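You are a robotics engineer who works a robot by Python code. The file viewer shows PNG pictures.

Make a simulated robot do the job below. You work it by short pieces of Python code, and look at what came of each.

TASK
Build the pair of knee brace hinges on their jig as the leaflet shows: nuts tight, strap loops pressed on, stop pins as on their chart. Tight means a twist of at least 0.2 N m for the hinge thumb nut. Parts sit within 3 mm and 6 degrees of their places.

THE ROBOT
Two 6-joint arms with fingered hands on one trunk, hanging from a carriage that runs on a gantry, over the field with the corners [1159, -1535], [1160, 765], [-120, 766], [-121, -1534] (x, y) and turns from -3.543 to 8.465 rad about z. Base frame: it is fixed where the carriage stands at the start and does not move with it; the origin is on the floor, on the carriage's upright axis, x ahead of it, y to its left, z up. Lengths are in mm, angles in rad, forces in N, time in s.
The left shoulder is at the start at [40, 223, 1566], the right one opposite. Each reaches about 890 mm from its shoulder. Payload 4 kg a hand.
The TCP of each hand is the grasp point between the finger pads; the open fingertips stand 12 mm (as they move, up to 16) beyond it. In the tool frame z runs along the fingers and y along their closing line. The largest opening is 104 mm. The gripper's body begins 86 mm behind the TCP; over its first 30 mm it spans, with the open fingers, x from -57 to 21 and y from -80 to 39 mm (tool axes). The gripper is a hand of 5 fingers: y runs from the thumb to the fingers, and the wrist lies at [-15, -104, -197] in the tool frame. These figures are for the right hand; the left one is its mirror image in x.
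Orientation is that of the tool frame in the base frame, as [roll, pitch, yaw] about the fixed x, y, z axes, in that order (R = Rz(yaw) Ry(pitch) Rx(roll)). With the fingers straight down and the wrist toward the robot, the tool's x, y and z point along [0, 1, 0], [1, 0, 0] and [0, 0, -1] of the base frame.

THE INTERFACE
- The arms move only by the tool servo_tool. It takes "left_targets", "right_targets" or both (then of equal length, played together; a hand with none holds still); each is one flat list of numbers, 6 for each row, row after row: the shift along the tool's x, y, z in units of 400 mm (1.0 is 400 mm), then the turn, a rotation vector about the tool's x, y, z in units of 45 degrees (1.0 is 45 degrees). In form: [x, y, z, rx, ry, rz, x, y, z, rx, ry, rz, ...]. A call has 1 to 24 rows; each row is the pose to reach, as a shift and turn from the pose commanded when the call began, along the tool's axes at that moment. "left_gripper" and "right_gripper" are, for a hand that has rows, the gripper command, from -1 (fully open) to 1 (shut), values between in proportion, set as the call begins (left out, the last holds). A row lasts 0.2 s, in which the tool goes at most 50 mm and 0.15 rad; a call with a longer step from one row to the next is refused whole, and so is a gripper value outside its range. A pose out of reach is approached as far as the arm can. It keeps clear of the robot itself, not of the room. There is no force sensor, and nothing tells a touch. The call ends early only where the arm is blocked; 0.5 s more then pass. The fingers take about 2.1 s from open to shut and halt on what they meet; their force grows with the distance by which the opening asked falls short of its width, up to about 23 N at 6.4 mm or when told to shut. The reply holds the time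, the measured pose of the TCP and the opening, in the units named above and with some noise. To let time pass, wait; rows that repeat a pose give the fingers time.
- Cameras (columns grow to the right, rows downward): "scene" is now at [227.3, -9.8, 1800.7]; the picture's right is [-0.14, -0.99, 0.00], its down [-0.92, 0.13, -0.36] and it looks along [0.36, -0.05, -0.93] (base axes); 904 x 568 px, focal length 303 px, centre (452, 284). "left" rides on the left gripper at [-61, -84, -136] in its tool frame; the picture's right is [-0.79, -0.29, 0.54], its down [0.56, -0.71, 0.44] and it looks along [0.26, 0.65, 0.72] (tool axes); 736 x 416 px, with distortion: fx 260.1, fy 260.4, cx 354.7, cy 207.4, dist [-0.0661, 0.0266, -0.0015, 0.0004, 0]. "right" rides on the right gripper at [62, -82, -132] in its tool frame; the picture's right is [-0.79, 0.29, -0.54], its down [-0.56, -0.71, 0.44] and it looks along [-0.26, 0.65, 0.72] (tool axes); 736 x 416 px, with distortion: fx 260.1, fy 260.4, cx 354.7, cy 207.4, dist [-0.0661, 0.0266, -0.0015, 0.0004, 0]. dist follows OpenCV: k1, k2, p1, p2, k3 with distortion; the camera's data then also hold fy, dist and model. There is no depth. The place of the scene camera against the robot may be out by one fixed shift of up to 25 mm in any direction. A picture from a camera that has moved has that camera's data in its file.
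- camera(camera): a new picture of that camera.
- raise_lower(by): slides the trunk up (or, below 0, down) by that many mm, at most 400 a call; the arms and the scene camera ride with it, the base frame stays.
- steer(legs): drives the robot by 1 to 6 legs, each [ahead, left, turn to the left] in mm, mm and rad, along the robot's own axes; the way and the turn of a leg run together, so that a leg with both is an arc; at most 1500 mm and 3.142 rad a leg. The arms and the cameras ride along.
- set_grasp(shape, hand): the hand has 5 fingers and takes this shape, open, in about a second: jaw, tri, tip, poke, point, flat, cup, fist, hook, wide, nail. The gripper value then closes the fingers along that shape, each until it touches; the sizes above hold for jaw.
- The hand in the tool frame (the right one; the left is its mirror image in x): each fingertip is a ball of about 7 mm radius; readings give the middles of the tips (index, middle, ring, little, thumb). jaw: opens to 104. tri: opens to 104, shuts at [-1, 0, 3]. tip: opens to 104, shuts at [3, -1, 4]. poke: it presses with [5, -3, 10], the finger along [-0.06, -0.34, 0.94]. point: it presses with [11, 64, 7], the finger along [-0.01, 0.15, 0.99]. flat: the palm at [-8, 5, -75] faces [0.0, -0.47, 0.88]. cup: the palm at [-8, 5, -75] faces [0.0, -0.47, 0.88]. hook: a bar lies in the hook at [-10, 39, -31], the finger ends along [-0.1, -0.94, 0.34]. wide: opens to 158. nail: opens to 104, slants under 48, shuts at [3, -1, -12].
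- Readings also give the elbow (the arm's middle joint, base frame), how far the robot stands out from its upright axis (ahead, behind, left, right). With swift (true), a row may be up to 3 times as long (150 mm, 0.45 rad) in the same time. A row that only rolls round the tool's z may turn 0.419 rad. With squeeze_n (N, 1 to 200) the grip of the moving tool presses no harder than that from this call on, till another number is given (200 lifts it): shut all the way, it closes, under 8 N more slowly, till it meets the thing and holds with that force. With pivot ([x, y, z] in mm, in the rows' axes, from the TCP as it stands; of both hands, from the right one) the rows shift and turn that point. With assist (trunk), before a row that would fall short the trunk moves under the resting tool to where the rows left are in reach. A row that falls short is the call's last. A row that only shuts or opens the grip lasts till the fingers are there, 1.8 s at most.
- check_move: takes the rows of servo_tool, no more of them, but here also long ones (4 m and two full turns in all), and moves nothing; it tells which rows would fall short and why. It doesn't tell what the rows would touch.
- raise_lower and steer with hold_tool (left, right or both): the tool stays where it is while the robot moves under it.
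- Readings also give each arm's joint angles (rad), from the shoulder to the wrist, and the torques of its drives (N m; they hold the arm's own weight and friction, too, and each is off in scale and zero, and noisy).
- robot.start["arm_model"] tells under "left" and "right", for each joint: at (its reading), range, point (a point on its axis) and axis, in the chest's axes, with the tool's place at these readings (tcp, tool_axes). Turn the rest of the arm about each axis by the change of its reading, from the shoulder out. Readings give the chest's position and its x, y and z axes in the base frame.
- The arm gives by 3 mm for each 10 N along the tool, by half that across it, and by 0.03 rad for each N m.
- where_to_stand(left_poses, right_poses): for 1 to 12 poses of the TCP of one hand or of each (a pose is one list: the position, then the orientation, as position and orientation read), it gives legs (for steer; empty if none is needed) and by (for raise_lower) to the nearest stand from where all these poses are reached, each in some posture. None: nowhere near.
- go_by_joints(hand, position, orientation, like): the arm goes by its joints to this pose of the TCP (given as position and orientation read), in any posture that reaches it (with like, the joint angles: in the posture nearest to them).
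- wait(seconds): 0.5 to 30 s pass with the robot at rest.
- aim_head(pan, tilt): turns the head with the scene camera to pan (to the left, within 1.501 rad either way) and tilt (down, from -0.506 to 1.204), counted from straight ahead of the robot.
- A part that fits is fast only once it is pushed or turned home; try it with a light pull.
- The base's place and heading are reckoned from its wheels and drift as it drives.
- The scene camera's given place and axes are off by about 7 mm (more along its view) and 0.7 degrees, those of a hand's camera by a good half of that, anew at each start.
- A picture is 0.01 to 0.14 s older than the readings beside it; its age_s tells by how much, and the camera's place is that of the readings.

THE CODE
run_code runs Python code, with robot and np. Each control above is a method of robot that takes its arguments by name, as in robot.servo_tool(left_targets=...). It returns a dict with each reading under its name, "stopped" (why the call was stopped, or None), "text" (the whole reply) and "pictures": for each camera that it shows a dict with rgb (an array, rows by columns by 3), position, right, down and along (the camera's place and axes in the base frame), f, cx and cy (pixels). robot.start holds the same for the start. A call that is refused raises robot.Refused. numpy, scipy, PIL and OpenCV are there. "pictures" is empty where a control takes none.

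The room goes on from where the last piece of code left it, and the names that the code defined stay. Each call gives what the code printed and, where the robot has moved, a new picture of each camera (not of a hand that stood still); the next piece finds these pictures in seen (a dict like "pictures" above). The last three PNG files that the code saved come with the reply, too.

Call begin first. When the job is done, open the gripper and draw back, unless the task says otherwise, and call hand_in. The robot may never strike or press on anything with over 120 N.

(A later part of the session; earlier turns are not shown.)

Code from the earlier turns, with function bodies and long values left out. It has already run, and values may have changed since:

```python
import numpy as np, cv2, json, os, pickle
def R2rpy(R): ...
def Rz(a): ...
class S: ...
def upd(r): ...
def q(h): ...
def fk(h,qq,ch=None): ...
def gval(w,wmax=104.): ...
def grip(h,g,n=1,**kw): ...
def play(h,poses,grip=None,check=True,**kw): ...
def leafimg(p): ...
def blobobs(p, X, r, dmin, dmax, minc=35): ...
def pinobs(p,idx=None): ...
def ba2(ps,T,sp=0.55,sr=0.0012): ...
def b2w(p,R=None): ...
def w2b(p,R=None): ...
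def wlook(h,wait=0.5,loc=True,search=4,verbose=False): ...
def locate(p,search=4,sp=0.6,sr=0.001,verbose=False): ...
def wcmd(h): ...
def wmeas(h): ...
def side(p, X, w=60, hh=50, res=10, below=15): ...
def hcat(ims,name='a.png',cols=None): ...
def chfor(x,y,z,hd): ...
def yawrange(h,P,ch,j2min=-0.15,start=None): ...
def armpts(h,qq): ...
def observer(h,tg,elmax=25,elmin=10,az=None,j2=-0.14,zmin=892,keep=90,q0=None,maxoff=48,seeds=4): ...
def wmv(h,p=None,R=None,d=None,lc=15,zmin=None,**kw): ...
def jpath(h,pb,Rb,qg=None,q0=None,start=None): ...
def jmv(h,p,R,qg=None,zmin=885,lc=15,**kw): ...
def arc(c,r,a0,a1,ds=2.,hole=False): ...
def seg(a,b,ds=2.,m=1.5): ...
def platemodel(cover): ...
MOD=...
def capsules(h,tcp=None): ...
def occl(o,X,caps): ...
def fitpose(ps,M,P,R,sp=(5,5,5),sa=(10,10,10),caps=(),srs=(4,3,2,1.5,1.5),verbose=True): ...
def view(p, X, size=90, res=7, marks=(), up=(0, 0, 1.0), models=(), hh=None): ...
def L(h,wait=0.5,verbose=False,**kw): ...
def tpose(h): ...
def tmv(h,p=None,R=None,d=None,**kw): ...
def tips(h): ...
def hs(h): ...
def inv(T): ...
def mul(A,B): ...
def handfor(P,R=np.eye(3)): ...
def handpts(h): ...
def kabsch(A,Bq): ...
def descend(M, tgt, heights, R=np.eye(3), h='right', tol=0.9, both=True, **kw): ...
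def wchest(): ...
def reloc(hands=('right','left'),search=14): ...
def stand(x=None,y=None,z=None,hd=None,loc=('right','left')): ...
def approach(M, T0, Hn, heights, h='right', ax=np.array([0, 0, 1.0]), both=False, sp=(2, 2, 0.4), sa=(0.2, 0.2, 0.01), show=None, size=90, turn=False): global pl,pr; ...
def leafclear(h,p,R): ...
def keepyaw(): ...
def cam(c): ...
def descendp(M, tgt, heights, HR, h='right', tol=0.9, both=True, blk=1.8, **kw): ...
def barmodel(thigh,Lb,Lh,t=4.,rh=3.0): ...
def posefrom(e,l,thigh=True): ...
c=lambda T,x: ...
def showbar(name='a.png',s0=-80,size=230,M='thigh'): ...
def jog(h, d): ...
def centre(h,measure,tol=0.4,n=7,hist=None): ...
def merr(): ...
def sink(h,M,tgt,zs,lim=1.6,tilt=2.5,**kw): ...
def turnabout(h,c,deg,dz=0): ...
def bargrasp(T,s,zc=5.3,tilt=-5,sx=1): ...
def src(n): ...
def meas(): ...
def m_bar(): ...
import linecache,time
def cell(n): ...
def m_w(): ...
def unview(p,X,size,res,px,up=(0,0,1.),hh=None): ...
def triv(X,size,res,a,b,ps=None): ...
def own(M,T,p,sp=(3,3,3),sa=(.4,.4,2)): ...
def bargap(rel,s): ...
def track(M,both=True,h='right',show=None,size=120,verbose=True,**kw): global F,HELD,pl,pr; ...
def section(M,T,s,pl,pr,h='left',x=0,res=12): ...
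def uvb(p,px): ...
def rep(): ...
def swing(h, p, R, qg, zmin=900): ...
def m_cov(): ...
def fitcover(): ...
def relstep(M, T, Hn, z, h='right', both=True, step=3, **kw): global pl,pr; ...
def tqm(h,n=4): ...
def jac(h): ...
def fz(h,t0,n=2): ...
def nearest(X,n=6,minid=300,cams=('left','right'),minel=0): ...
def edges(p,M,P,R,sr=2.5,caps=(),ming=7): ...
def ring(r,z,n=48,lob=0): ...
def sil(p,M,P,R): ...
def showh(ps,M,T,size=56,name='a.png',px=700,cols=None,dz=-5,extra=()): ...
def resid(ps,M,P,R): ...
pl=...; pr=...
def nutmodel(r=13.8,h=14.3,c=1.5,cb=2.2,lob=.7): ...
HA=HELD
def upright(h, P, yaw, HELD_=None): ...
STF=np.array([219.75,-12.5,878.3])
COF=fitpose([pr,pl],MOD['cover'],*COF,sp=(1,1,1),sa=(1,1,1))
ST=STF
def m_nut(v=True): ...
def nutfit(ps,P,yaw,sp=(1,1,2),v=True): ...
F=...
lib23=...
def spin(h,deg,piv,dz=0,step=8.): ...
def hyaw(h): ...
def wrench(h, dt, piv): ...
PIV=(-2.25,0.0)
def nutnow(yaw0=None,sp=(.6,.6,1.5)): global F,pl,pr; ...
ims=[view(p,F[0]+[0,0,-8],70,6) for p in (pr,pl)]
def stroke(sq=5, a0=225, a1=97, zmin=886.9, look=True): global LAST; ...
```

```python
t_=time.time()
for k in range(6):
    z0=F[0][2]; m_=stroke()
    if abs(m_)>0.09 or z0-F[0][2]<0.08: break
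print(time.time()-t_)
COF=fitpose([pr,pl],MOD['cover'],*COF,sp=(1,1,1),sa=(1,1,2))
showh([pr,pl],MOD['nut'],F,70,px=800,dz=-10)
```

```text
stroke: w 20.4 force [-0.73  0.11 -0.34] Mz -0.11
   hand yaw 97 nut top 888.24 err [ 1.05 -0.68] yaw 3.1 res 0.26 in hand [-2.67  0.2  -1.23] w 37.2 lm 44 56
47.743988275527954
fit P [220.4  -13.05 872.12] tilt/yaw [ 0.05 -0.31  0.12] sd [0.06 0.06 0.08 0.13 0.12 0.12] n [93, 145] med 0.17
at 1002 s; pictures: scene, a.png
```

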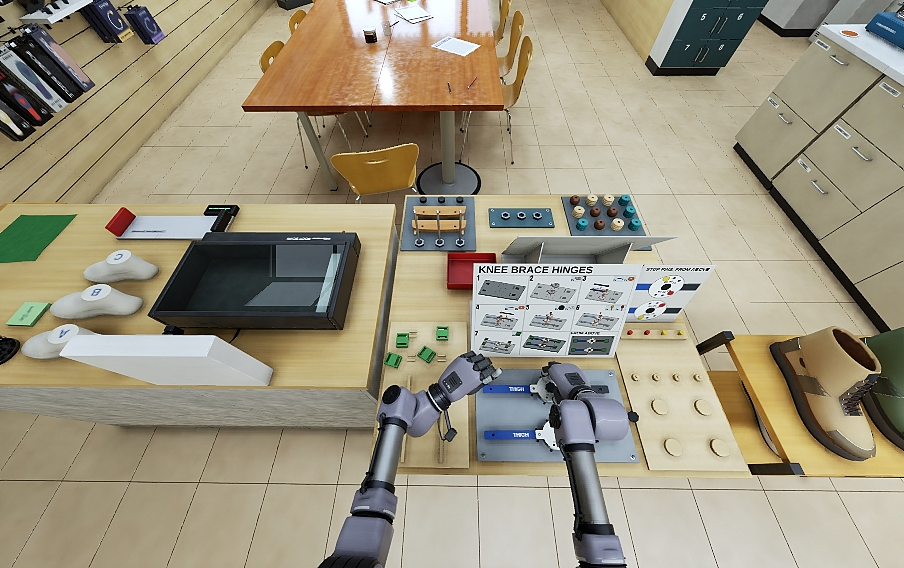

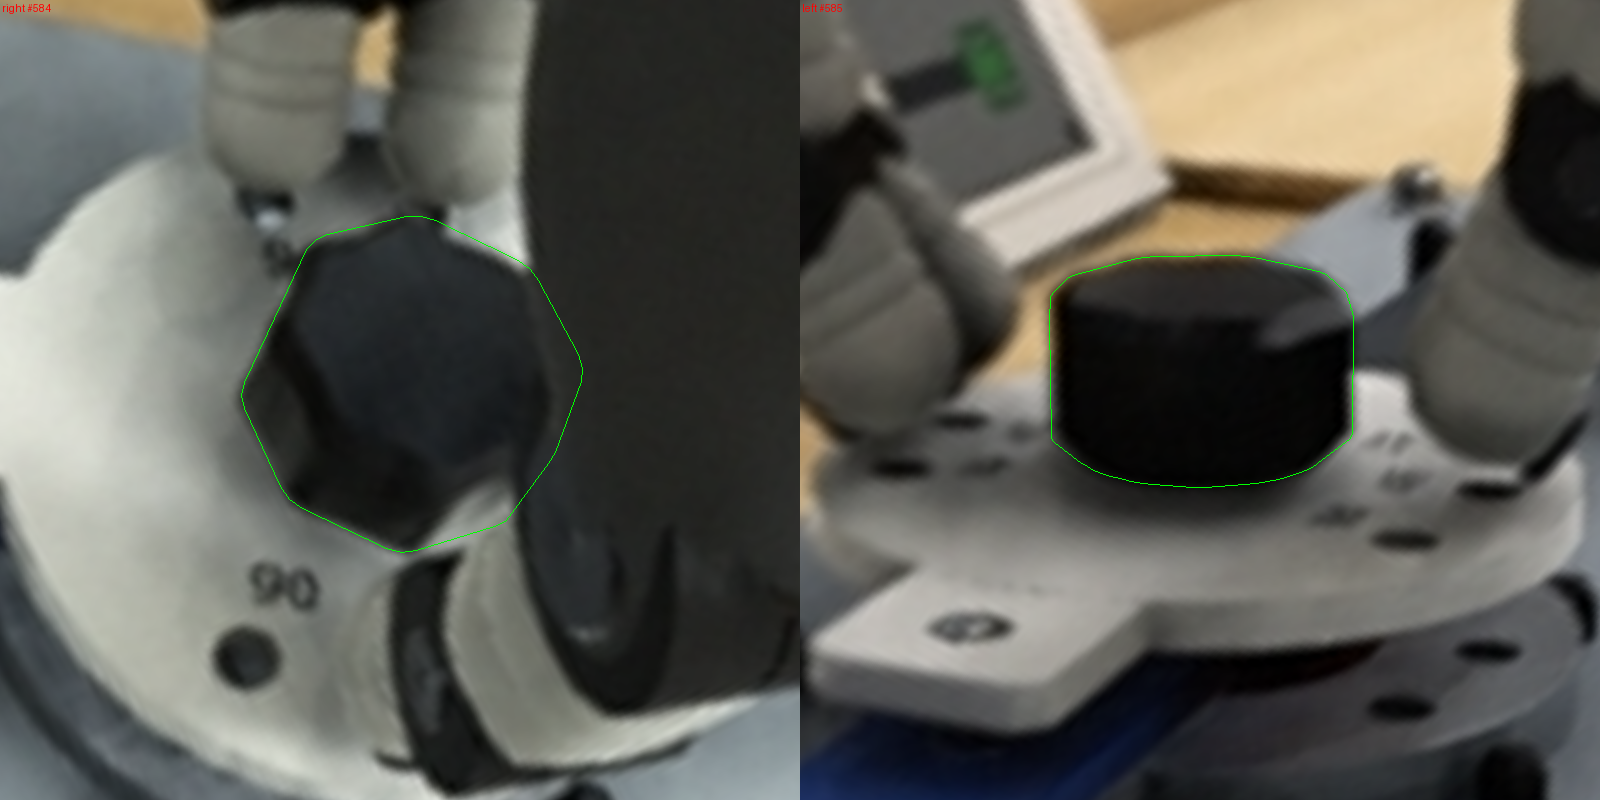

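```python
ST=np.array([220.1,-12.9,878.3])
for k in range(5):
    z0=F[0][2]; m_=stroke(); print('      ',LAST[1])
    if abs(m_)>0.2 or z0-F[0][2]<0.15: break
COF=fitpose([pr,pl],MOD['cover'],*COF,sp=(1,1,1),sa=(1,1,2))
showh([pr,pl],MOD['nut'],F,70,px=800,dz=-10)
```

```text
stroke: w 21.3 force [ 0.01 -0.54  0.5 ] Mz -0.05
   hand yaw 97 nut top 887.88 err [0.24 0.39] yaw 19.2 res 0.29 in hand [-2.12  0.72 -1.08] w 38.1 lm 44 56
       [ 0.08  0.14 -0.02  0.06  0.06 -0.02]
stroke: w 19.3 force [-1.97  0.06  1.59] Mz 0.02
   hand yaw 97 nut top 887.70 err [ 0.82 -0.  ] yaw 42.0 res 0.29 in hand [-2.49  0.88 -1.08] w 38.3 lm 44 56
       [-0.91  1.05 -0.5  -0.36 -0.08 -0.09]
stroke: w 21.9 force [-0.51 -0.45 -0.93] Mz 0.02
   hand yaw 97 nut top 887.24 err [-0.03  0.14] yaw 7.3 res 0.26 in hand [-1.52  0.35 -0.19] w 37.5 lm 44 56
       [ 0.49  0.48  0.64 -0.06  0.25  0.02]
stroke: w 21.9 force [-0.24 -1.4   0.16] Mz -0.06
   hand yaw 97 nut top 886.98 err [-1.68  0.11] yaw 19.0 res 0.28 in hand [-1.44  0.48 -0.64] w 38.5 lm 43 56
       [ 0.71  0.26  0.36 -0.01  0.28 -0.04]
stroke: w 19.4 force [-0.65 -2.4   0.65] Mz 0.01
   hand yaw 97 nut top 886.67 err [0.87 0.04] yaw 43.0 res 0.27 in hand [-2.77 -0.79  0.37] w 37.4 lm 43 56
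       [ 1.13  0.34  0.4  -0.12  0.44 -0.01]
fit P [220.42 -12.78 872.25] tilt/yaw [ 0.08 -0.28 -0.64] sd [0.06 0.06 0.07 0.12 0.1  0.12] n [99, 149] med 0.17
at 1070 s; pictures: scene, a.png
```

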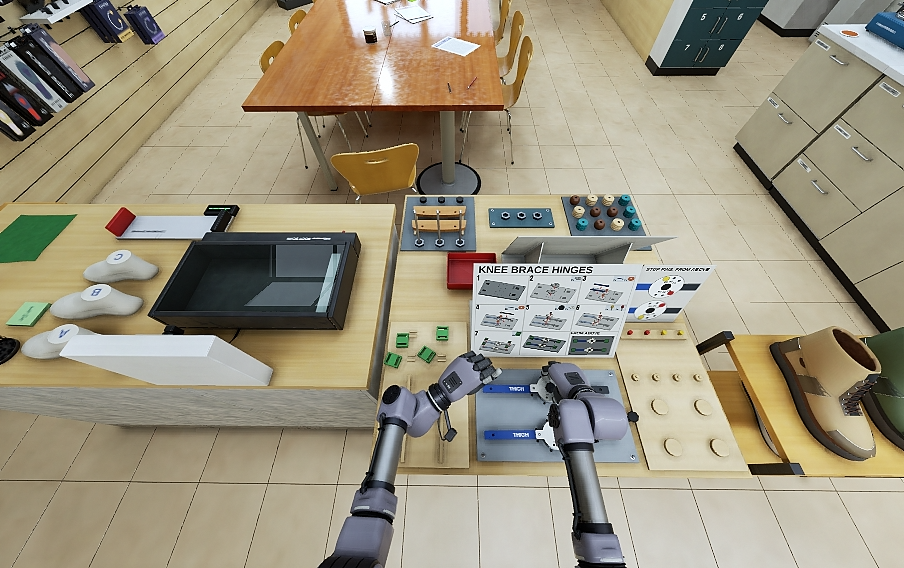

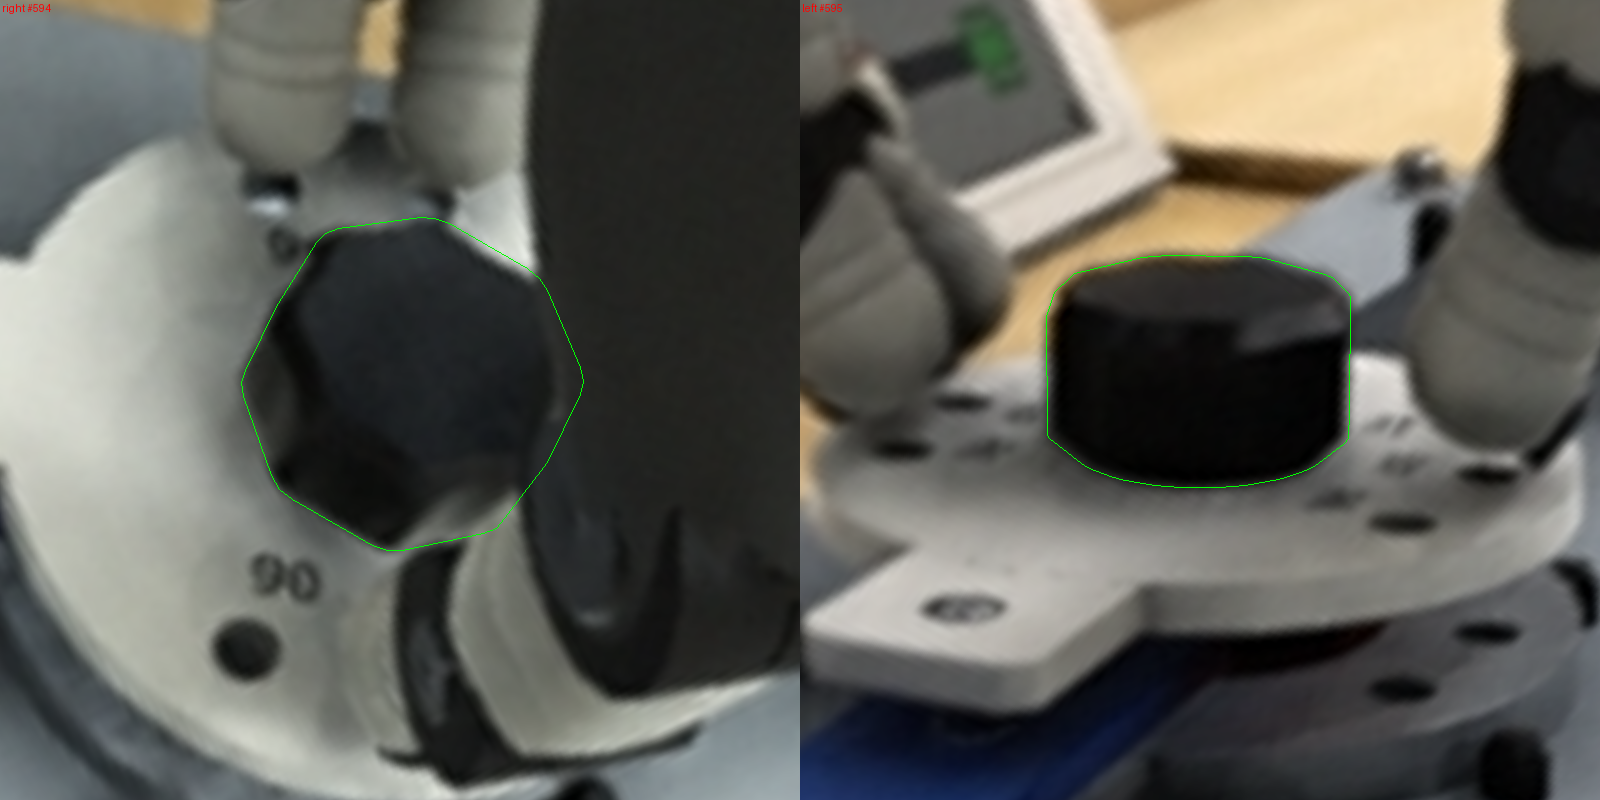

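```python
print(np.round(jac('right'),3))
for k in range(3):
    z0=F[0][2]; m_=stroke(); print('      ',LAST[1])
    if abs(m_)>0.12 or z0-F[0][2]<0.15: break
COF=fitpose([pr,pl],MOD['cover'],*COF,sp=(1,1,1),sa=(1,1,2))
showh([pr,pl],MOD['nut'],F,70,px=800,dz=-10)
```

```text
[[ 0.    0.6   0.42  1.   -0.    0.  ]
 [ 0.58 -0.    0.   -0.   -1.    0.06]
 [ 0.04  0.26  0.41  1.   -0.01 -0.08]
 [-0.19 -0.   -0.03  0.    1.   -0.08]
 [ 0.01  0.2   0.1   0.99 -0.01 -0.12]
 [-0.04  0.01  0.01 -0.09  0.61 -0.79]]
stroke: w 20.1 force [0.01 1.47 1.73] Mz 0.06
   hand yaw 97 nut top 886.39 err [0.88 0.05] yaw 19.4 res 0.27 in hand [-2.48  0.87 -0.54] w 37.9 lm 43 56
       [-1.62  0.15 -1.05  0.12 -0.47  0.04]
stroke: w 19.6 force [ 2.8  -2.15  0.15] Mz 0.13
   hand yaw 97 nut top 886.42 err [-1.92  0.02] yaw 34.6 res 0.26 in hand [-0.34 -0.17  1.52] w 38.6 lm 43 54
       [ 1.18 -1.95  0.37  0.46  0.42  0.17]
fit P [217.71 -13.03 871.98] tilt/yaw [ 0.03 -0.27 -1.24] sd [0.06 0.05 0.05 0.1  0.09 0.1 ] n [106, 171] med 0.18
at 1099 s; pictures: scene, a.png
```

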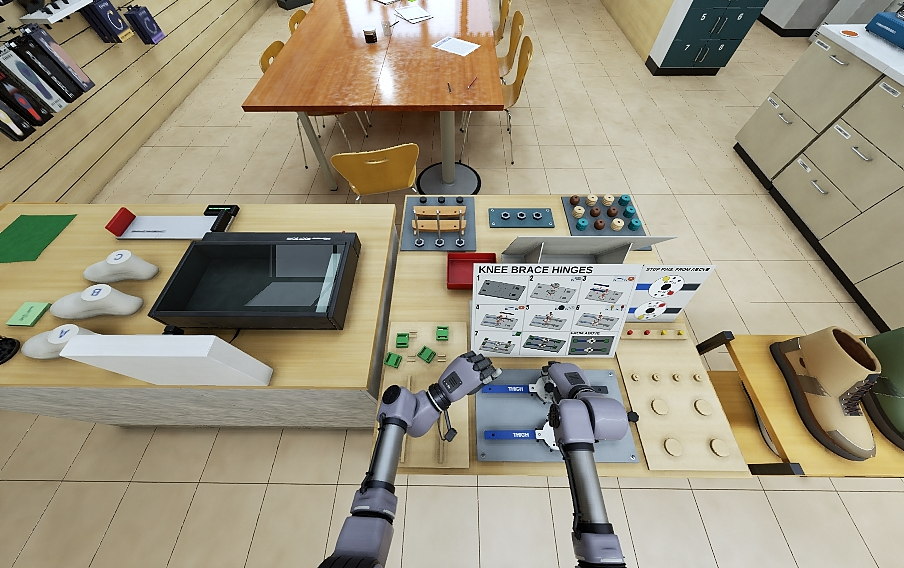

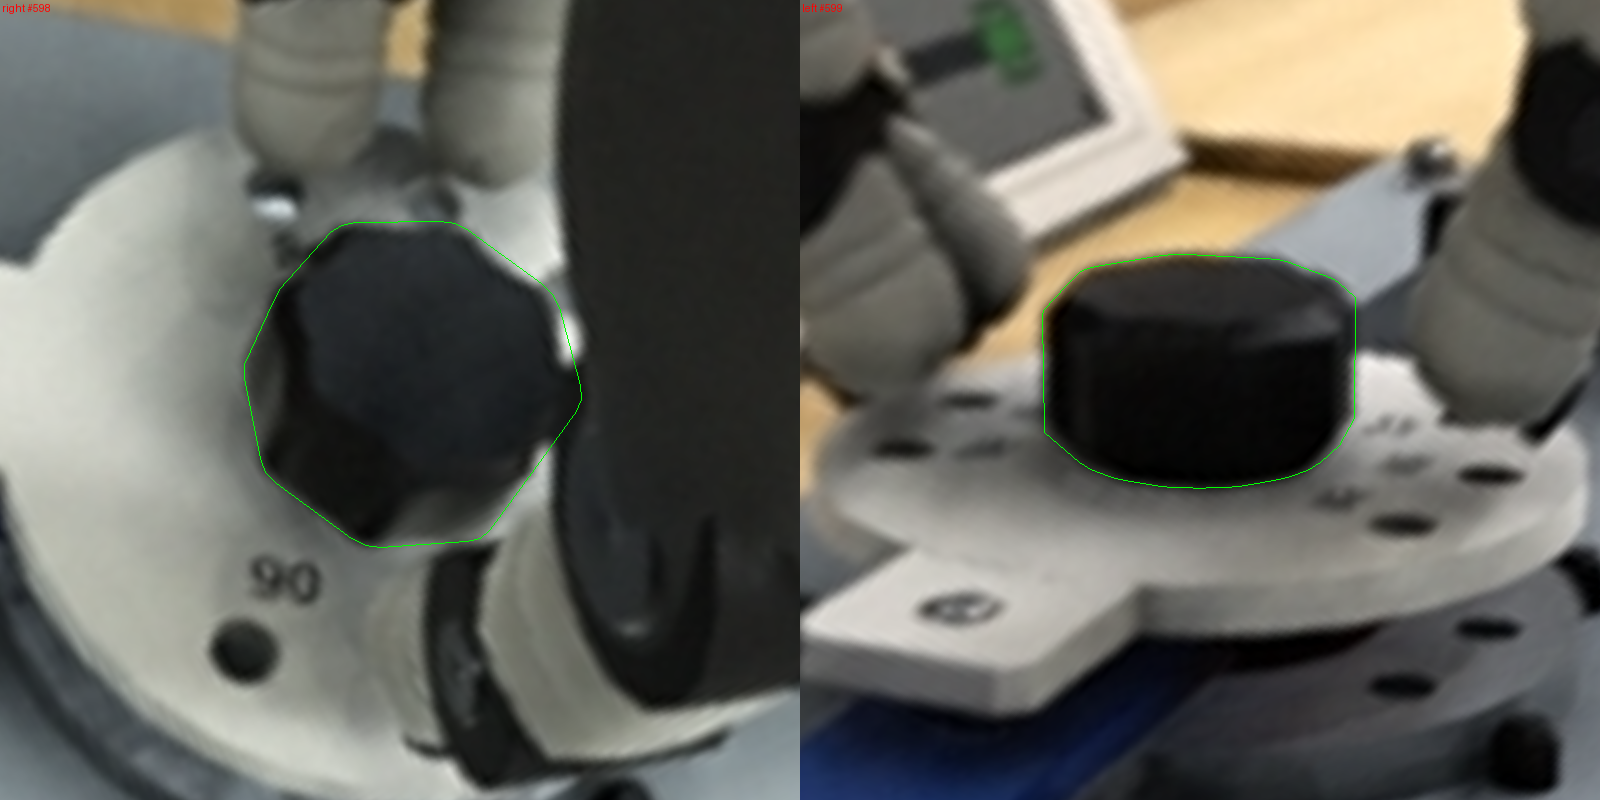

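```python
def tighten(sq=14,a0=150,a1=102,da=8,goal=0.34,zmin=886.5):
    p_,R_=tpose('right'); c=p_+R_@[PIV[0],PIV[1],0]; dz=max(F[0][2]-1.9,zmin)-p_[2]; e=ST[:2]-c[:2]
    d=np.r_[np.where(np.abs(e)>0.7,e,0),dz if abs(dz)>0.8 else 0]
    if d.any(): wmv('right',d=d)
    spin('right',a0+6-hyaw('right'),PIV); A=np.arange(a0,a1-1,-da); base=[]
    for a in A: spin('right',a-hyaw('right'),PIV); base.append(tqm('right',3))
    co=np.polyfit(A,np.array(base),2); print('baseline scatter',np.std(np.array(base)-np.array([np.polyval(co[:,j],A) for j in range(6)]).T,0))
    spin('right',a0-hyaw('right'),PIV); grip('right',gval(30)); grip('right',gval(12),squeeze_n=sq); upd(robot.wait(seconds=0.5))
    for a in A:
        if a!=a0: spin('right',a-hyaw('right'),PIV,step=2)
        dt=tqm('right',3)-np.array([np.polyval(co[:,j],a) for j in range(6)]); W=wrench('right',dt,PIV)
        print('yaw',a,'force',W[:3],'Mz %.2f'%W[5],'dt',dt); nutnow()
        if W[5]>goal: break
    return W[5]
ST=np.array([219.0,-13.0,878.3])
m_=tighten()
showh([pr,pl],MOD['nut'],F,70,px=800,dz=-10)
```

```text
baseline scatter [0.05 0.13 0.08 0.01 0.01 0.  ]
yaw 150 force [ 0.34 -1.11  0.11] Mz -0.04 dt [ 0.6  -0.23  0.29  0.08  0.21 -0.05]
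   hand yaw 150 nut top 886.64 err [-0.69  0.45] yaw 32.6 res 0.21 in hand [-3.5   0.51 -1.14] w 17.6 lm 9 54
yaw 142 force [-0.41 -1.15  0.17] Mz 0.02 dt [ 0.8   0.28  0.08 -0.09  0.23  0.  ]
   hand yaw 142 nut top 886.69 err [-0.31  0.77] yaw 31.4 res 0.17 in hand [-4.01  0.4  -1.29] w 16.8 lm 25 54
yaw 134 force [-1.16 -1.69 -1.1 ] Mz 0.13 dt [ 1.44  0.93  0.81 -0.16  0.54  0.05]
   hand yaw 134 nut top 887.45 err [0.58 1.37] yaw 30.4 res 0.17 in hand [-4.55  0.51 -1.49] w 17.7 lm 34 55
yaw 126 force [-0.16 -1.99 -0.17] Mz 0.15 dt [ 1.28  0.16  0.56 -0.01  0.5   0.09]
   hand yaw 126 nut top 886.99 err [1.48 0.93] yaw 21.7 res 0.16 in hand [-4.68 -0.06 -1.19] w 17.3 lm 40 54
yaw 118 force [-0.24 -2.25 -0.23] Mz 0.14 dt [ 1.47  0.15  0.67 -0.04  0.55  0.09]
   hand yaw 118 nut top 886.75 err [1.35 0.61] yaw 15.7 res 0.13 in hand [-4.84 -0.11 -1.14] w 17.2 lm 43 54
yaw 110 force [-0.63 -0.17 -0.44] Mz 0.15 dt [ 0.2   0.41  0.29 -0.12  0.16  0.1 ]
   hand yaw 110 nut top 886.61 err [2.08 0.53] yaw 6.4 res 0.14 in hand [-4.73  0.37 -1.35] w 18.0 lm 43 57
yaw 102 force [ 0.05 -1.01 -2.46] Mz 0.14 dt [1.61 0.12 1.3  0.01 0.48 0.16]
   hand yaw 102 nut top 887.24 err [2.14 1.03] yaw 5.0 res 0.15 in hand [-5.49  0.72 -1.  ] w 18.1 lm 40 56
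at 1143 s; pictures: scene, right, a.png
```

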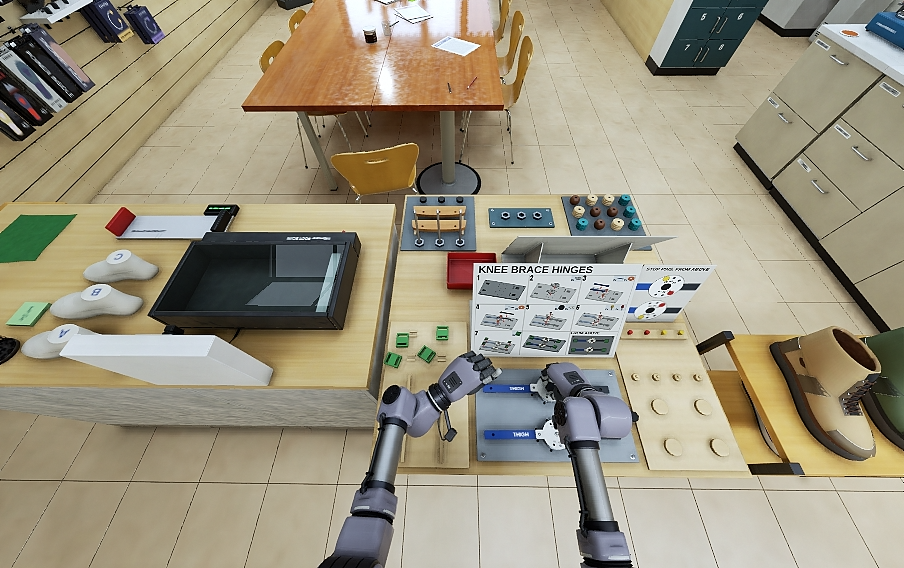

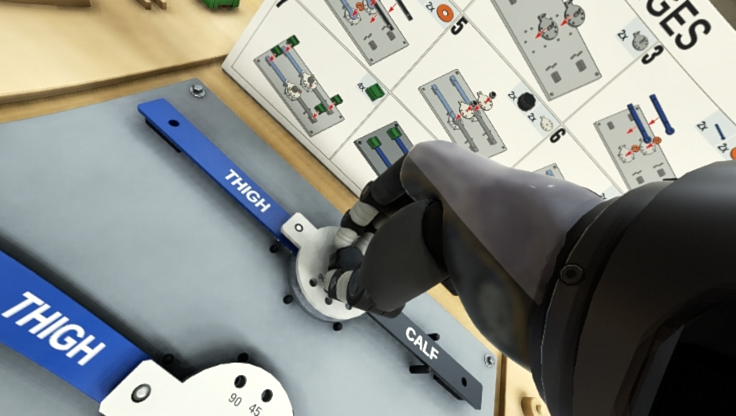

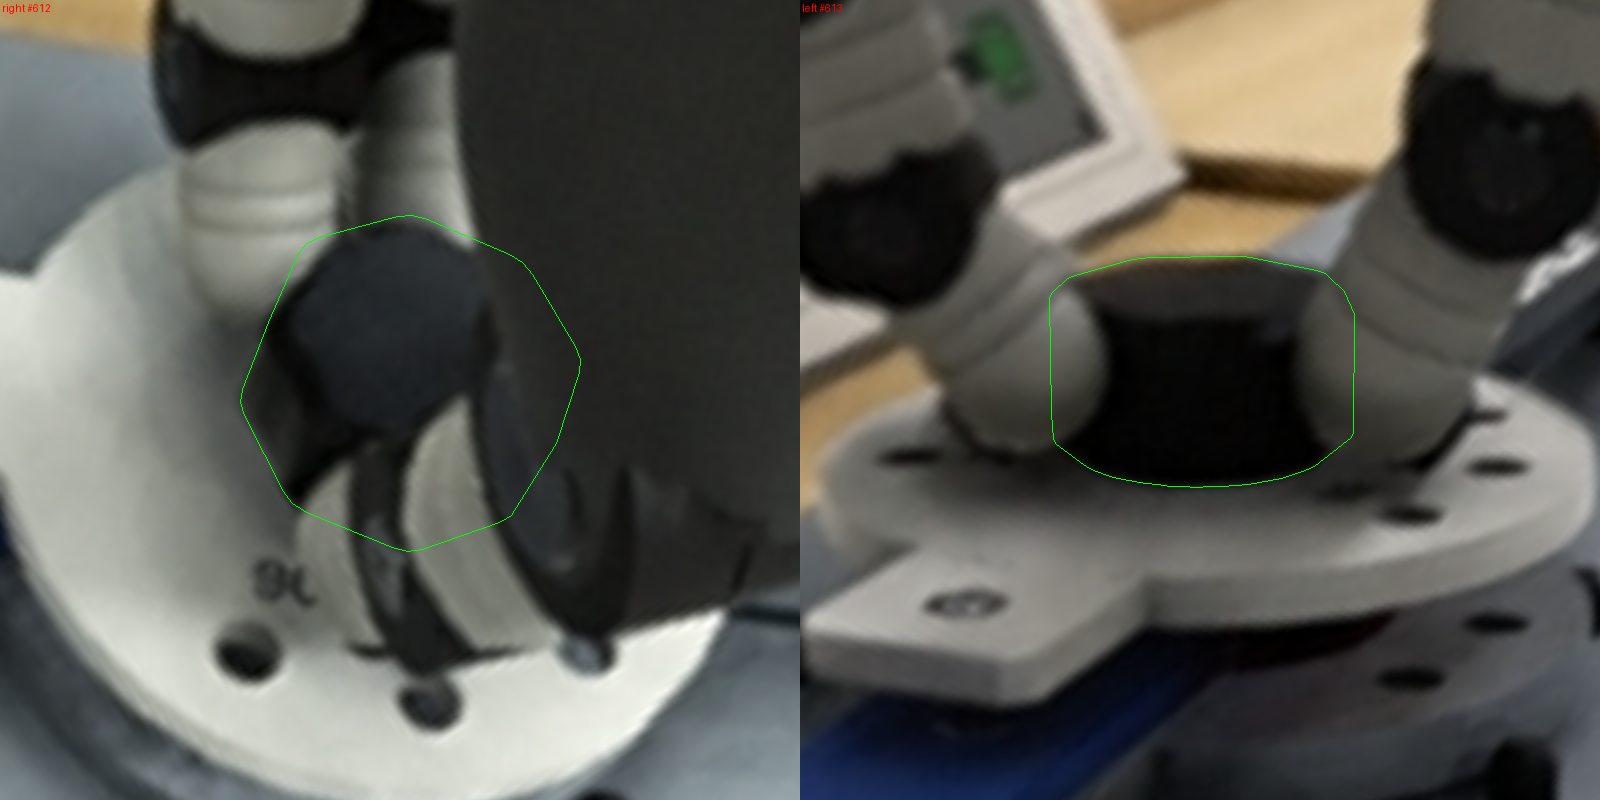

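```python
import inspect, os
import re
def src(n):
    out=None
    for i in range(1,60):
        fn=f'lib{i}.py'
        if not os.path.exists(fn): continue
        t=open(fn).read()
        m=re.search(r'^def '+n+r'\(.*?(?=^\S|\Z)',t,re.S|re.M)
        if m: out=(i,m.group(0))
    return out
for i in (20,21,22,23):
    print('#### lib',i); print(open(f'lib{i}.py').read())
```

```text
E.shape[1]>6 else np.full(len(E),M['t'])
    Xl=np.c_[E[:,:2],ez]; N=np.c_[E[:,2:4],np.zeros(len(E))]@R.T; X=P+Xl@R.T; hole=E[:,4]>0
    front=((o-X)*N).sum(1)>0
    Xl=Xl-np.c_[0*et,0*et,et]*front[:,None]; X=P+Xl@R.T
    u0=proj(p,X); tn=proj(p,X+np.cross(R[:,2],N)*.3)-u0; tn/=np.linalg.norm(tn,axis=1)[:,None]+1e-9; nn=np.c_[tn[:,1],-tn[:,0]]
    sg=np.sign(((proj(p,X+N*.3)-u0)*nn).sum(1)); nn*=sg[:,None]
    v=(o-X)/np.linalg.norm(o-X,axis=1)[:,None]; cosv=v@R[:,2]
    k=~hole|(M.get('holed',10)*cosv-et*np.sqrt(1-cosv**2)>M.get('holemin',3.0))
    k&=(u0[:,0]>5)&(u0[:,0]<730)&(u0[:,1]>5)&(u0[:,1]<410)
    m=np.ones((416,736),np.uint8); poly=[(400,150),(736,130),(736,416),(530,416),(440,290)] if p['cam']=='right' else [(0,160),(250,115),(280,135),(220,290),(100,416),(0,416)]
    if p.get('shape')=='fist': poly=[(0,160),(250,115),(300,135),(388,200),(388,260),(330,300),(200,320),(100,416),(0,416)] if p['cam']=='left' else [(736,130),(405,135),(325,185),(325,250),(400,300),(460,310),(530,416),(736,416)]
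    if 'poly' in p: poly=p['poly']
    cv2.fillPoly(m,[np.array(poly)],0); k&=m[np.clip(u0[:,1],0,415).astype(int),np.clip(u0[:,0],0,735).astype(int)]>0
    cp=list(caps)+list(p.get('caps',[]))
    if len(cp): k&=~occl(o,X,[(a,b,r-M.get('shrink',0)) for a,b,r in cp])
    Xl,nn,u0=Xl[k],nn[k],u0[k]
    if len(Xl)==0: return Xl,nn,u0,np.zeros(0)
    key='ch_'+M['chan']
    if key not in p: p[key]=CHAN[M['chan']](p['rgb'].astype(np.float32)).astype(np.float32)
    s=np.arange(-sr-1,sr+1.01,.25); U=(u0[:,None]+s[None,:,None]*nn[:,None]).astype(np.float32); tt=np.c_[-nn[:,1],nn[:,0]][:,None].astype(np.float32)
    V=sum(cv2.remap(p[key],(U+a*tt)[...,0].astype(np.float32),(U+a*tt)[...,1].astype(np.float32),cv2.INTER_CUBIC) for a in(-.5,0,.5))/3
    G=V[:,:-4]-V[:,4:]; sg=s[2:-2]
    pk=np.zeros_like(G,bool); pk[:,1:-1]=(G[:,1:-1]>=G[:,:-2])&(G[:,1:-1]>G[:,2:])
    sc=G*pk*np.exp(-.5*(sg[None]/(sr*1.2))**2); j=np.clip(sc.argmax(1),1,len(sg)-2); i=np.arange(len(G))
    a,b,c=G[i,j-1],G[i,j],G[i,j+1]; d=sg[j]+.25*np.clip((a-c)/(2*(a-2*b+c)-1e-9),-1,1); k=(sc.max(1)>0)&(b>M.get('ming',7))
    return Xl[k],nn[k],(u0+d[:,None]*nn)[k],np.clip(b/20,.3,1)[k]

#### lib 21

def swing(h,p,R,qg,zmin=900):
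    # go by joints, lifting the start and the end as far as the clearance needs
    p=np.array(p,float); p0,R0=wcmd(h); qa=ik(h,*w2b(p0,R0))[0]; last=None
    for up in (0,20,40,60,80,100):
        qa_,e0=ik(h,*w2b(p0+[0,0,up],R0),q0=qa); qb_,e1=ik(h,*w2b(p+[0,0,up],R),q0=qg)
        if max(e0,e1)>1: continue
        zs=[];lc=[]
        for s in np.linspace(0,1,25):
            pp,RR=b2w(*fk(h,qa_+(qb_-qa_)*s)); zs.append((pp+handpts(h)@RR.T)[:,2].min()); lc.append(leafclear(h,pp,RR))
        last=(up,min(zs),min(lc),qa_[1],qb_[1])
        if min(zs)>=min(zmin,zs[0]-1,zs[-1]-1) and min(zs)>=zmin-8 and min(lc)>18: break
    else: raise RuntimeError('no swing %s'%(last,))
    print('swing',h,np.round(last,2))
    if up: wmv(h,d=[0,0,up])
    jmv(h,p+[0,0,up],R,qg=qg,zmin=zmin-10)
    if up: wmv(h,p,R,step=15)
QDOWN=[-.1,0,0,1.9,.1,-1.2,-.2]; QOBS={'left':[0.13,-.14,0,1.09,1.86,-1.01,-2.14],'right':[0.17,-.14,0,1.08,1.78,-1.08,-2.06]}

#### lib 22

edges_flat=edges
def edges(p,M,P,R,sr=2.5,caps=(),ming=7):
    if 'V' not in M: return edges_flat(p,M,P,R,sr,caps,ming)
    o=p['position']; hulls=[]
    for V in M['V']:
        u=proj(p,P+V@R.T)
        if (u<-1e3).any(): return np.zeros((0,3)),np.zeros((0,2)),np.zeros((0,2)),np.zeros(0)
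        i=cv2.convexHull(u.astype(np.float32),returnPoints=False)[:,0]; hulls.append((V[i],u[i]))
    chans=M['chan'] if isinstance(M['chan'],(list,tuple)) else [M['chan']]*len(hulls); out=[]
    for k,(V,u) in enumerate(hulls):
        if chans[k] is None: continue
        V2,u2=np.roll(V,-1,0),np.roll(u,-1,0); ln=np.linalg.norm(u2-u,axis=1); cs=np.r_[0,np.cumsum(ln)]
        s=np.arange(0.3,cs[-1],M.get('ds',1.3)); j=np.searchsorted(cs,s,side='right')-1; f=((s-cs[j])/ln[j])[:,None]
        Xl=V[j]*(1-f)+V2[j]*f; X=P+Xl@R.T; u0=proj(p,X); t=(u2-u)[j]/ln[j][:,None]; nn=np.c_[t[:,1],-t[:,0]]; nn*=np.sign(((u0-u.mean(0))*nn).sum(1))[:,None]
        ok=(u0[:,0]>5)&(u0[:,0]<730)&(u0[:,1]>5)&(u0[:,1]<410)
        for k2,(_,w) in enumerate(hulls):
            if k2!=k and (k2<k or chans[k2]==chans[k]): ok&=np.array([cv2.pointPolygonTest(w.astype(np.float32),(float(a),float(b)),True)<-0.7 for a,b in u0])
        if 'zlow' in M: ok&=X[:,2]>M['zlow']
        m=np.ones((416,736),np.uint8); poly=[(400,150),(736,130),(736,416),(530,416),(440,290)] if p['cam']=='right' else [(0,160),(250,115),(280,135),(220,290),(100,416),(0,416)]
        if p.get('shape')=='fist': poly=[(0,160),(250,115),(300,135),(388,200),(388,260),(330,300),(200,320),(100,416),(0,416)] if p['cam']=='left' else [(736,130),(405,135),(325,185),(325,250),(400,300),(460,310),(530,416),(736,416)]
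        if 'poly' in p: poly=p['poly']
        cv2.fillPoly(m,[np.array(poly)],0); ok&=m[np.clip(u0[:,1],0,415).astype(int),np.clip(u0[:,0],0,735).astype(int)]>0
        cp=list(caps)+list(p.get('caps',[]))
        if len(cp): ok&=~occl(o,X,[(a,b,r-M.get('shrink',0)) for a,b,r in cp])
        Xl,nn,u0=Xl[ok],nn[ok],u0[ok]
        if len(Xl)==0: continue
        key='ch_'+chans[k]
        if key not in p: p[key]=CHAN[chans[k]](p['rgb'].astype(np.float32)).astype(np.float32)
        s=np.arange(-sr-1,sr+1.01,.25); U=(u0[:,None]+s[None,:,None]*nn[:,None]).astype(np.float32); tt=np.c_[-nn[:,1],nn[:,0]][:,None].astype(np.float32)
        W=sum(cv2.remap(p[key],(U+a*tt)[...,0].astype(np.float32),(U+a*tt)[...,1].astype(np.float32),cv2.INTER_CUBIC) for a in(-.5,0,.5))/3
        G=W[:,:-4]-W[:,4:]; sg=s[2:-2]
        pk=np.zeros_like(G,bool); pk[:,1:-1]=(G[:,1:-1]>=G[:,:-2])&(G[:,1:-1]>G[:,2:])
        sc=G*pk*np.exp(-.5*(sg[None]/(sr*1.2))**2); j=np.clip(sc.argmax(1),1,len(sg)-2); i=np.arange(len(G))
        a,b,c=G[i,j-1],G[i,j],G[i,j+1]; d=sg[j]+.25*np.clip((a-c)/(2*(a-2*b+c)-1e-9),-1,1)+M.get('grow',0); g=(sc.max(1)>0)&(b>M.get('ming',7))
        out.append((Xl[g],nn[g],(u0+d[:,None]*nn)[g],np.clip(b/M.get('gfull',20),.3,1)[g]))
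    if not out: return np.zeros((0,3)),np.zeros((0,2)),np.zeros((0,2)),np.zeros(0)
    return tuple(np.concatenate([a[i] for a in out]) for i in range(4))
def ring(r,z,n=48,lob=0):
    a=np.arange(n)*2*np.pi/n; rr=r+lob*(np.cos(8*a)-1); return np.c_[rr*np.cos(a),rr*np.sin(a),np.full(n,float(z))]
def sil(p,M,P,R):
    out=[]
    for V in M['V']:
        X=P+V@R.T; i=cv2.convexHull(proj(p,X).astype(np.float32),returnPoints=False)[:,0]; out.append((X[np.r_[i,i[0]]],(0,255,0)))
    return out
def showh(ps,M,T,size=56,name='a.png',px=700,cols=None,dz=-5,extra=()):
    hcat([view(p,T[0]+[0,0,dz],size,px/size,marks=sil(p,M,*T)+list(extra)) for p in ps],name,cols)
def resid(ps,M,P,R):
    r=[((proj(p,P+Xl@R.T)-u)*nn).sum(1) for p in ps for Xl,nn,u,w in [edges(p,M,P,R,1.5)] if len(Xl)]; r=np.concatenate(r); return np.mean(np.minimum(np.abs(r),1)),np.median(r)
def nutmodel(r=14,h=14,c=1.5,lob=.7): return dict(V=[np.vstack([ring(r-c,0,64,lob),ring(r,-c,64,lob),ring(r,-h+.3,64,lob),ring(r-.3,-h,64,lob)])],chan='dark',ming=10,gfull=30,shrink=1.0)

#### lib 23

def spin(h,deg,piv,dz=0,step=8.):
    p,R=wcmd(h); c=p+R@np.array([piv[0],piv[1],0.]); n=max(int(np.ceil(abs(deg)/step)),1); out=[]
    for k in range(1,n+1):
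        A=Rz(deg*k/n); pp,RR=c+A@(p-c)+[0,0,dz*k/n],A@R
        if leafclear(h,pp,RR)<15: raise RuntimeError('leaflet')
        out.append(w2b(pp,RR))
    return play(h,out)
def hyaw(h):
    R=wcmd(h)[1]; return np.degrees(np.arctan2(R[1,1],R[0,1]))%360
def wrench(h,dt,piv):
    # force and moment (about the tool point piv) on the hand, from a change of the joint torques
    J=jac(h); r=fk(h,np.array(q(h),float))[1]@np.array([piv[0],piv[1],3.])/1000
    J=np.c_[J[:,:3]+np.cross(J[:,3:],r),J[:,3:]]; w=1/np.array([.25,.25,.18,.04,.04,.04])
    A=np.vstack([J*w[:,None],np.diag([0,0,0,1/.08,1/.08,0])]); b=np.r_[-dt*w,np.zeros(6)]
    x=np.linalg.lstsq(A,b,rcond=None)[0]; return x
at 1143 s; pictures: none, as the robot has not moved
```

```python
t1=tqm('right',3)
grip('right',gval(38)); upd(robot.wait(seconds=0.5)); t2=tqm('right',3)
print(wrench('right',t1-t2,PIV),t1-t2)
nutnow()
for n in ['coverfit','stackfit']:
    print(n,n in globals())
T_=fitpose([pr,pl],MOD['cover'],*COF,sp=(1.5,1.5,1),sa=(1.5,1.5,2),srs=(3,2,1.5,1.5))
hcat([view(p,np.array([219.8,-13.3,868]),100,8,models=[(MOD['cover'],*T_)],marks=sil(p,MOD['nut'],*F)) for p in (pr,pl)],'a.png')
hcat([view(p,np.array([219.8,-13.3,868]),100,8) for p in (pr,pl)],'b.png')
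```

```text
[ 0.12 -1.45 -1.42  0.   -0.01  0.18] [ 1.49 -0.04  0.96  0.02  0.46  0.17]
   hand yaw 102 nut top 886.50 err [1.82 0.21] yaw 2.6 res 0.24 in hand [-4.95 -0.9   0.13] w 39.4 lm 41 55
coverfit False
stackfit False
fit P [220.65 -13.05 872.  ] tilt/yaw [ 0.07 -0.23 -1.34] sd [0.06 0.06 0.07 0.12 0.11 0.11] n [100, 136] med 0.16
at 1149 s; pictures: scene, right, a.png, b.png
```

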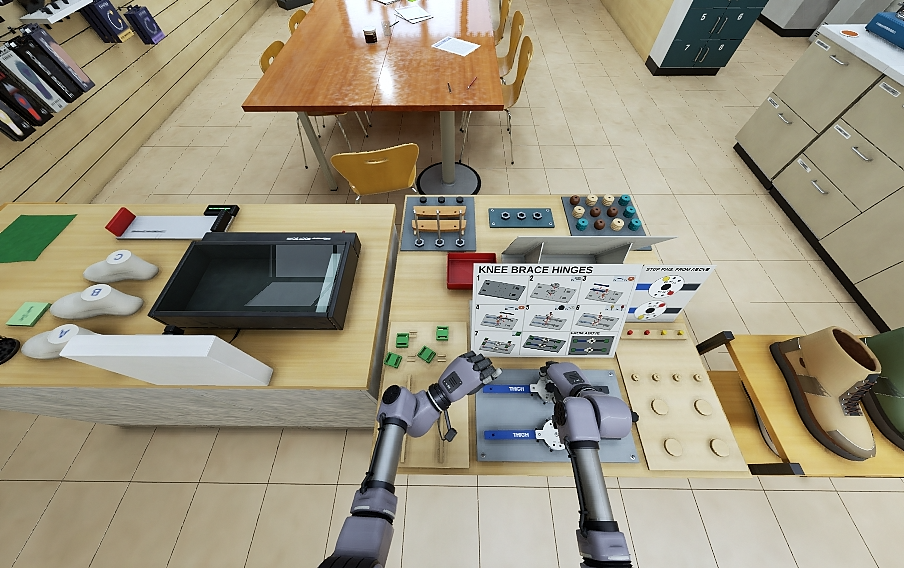

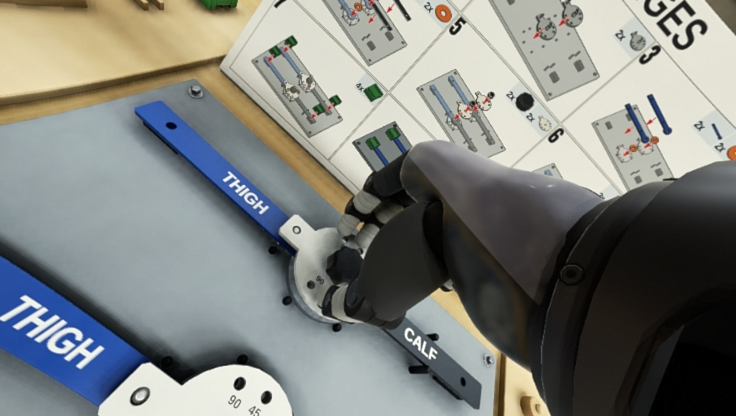

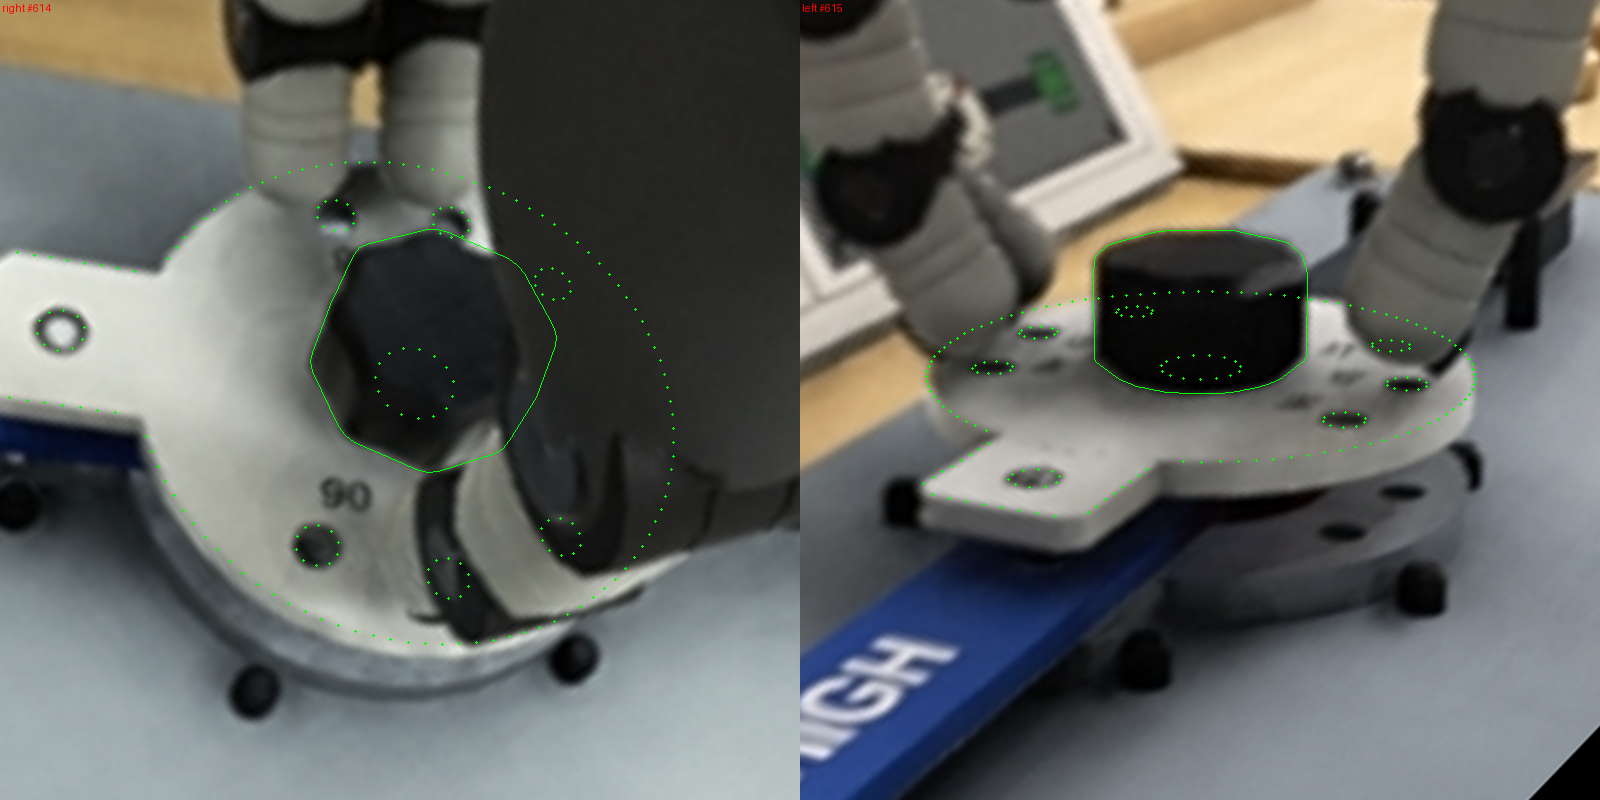

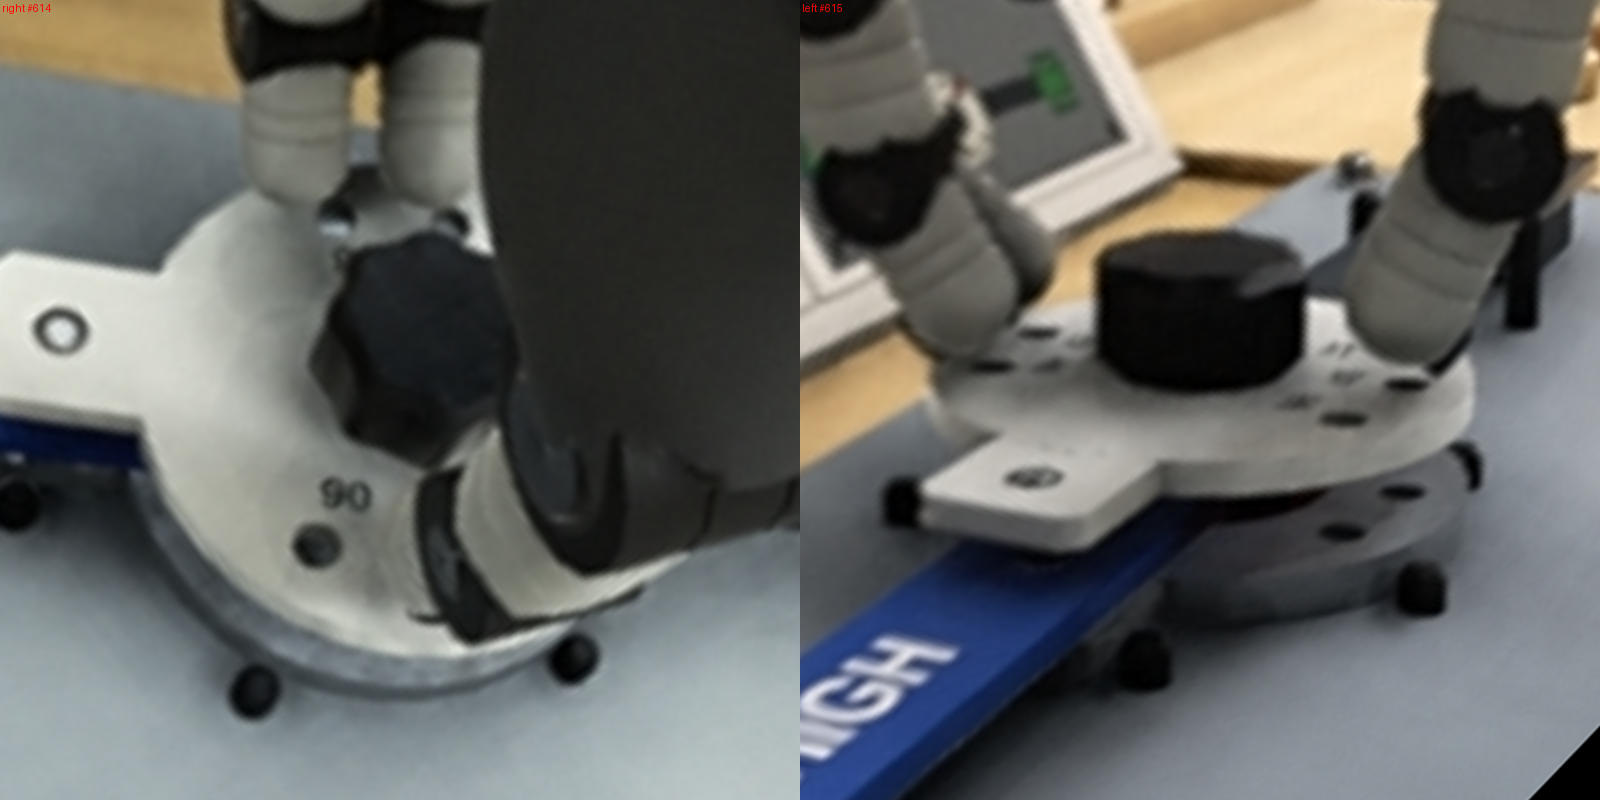

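```python
ST=np.array([220.2,-13.1,878.3]); COF=T_
tighten(sq=20,a0=156,a1=102,da=6,goal=0.33)
```

```text
baseline scatter [0.08 0.12 0.05 0.01 0.01 0.01]
yaw 156 force [ 0.23 -1.   -0.34] Mz 0.01 dt [ 0.74 -0.2   0.41  0.06  0.23 -0.02]
   hand yaw 156 nut top 886.68 err [0.25 0.92] yaw 5.5 res 0.22 in hand [-3.7   2.04 -0.18] w 18.9 lm 4 55
yaw 150 force [-0.76 -2.37  0.27] Mz 0.07 dt [ 1.37  0.53  0.44 -0.16  0.57 -0.02]
   hand yaw 150 nut top 886.82 err [0.27 0.97] yaw 2.5 res 0.18 in hand [-3.86  1.49 -0.88] w 18.8 lm 9 54
yaw 144 force [-0.62 -2.62  0.81] Mz 0.18 dt [ 1.35  0.44  0.27 -0.15  0.64  0.07]
   hand yaw 144 nut top 886.86 err [-0.11  0.74] yaw 0.6 res 0.18 in hand [-3.64  0.98 -1.14] w 18.4 lm 23 54
yaw 138 force [-0.18 -0.63  0.09] Mz 0.20 dt [ 0.34  0.14  0.11 -0.03  0.24  0.14]
   hand yaw 138 nut top 886.78 err [-0.04  0.73] yaw 41.2 res 0.13 in hand [-3.9   1.22 -0.79] w 18.3 lm 33 54
yaw 132 force [-0.62  0.07 -0.08] Mz 0.20 dt [-0.08  0.47  0.02 -0.11  0.13  0.14]
   hand yaw 132 nut top 886.59 err [0.39 0.65] yaw 33.5 res 0.15 in hand [-3.62  1.15 -0.94] w 18.4 lm 37 54
yaw 126 force [-2.28 -1.88  1.23] Mz 0.23 dt [ 0.62  1.39 -0.03 -0.53  0.5   0.06]
   hand yaw 126 nut top 886.60 err [0.89 0.74] yaw 29.3 res 0.13 in hand [-3.78  0.88 -1.21] w 18.7 lm 41 56
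yaw 120 force [-2.84 -1.62  1.23] Mz 0.24 dt [ 0.42  1.64 -0.07 -0.65  0.46  0.05]
   hand yaw 120 nut top 886.71 err [0.7  0.57] yaw 25.7 res 0.14 in hand [-3.91  1.16 -0.91] w 18.7 lm 41 56
yaw 114 force [-3.04 -2.11  0.59] Mz 0.24 dt [ 0.98  1.74  0.35 -0.66  0.59  0.04]
   hand yaw 114 nut top 886.69 err [0.8 0.5] yaw 20.0 res 0.17 in hand [-4.43  0.94 -0.84] w 18.7 lm 44 57
yaw 108 force [-2.85 -0.55  0.61] Mz 0.25 dt [ 0.08  1.59 -0.07 -0.61  0.21  0.07]
   hand yaw 108 nut top 886.51 err [1.   0.46] yaw 15.1 res 0.15 in hand [-4.45  1.05 -0.53] w 18.2 lm 43 57
yaw 102 force [-3.87 -0.33 -0.04] Mz 0.26 dt [ 0.22  2.33  0.21 -0.75  0.21  0.07]
   hand yaw 102 nut top 886.55 err [0.91 0.38] yaw 7.5 res 0.15 in hand [-3.94  1.01 -0.67] w 18.7 lm 39 59
at 1207 s; pictures: scene, right
```

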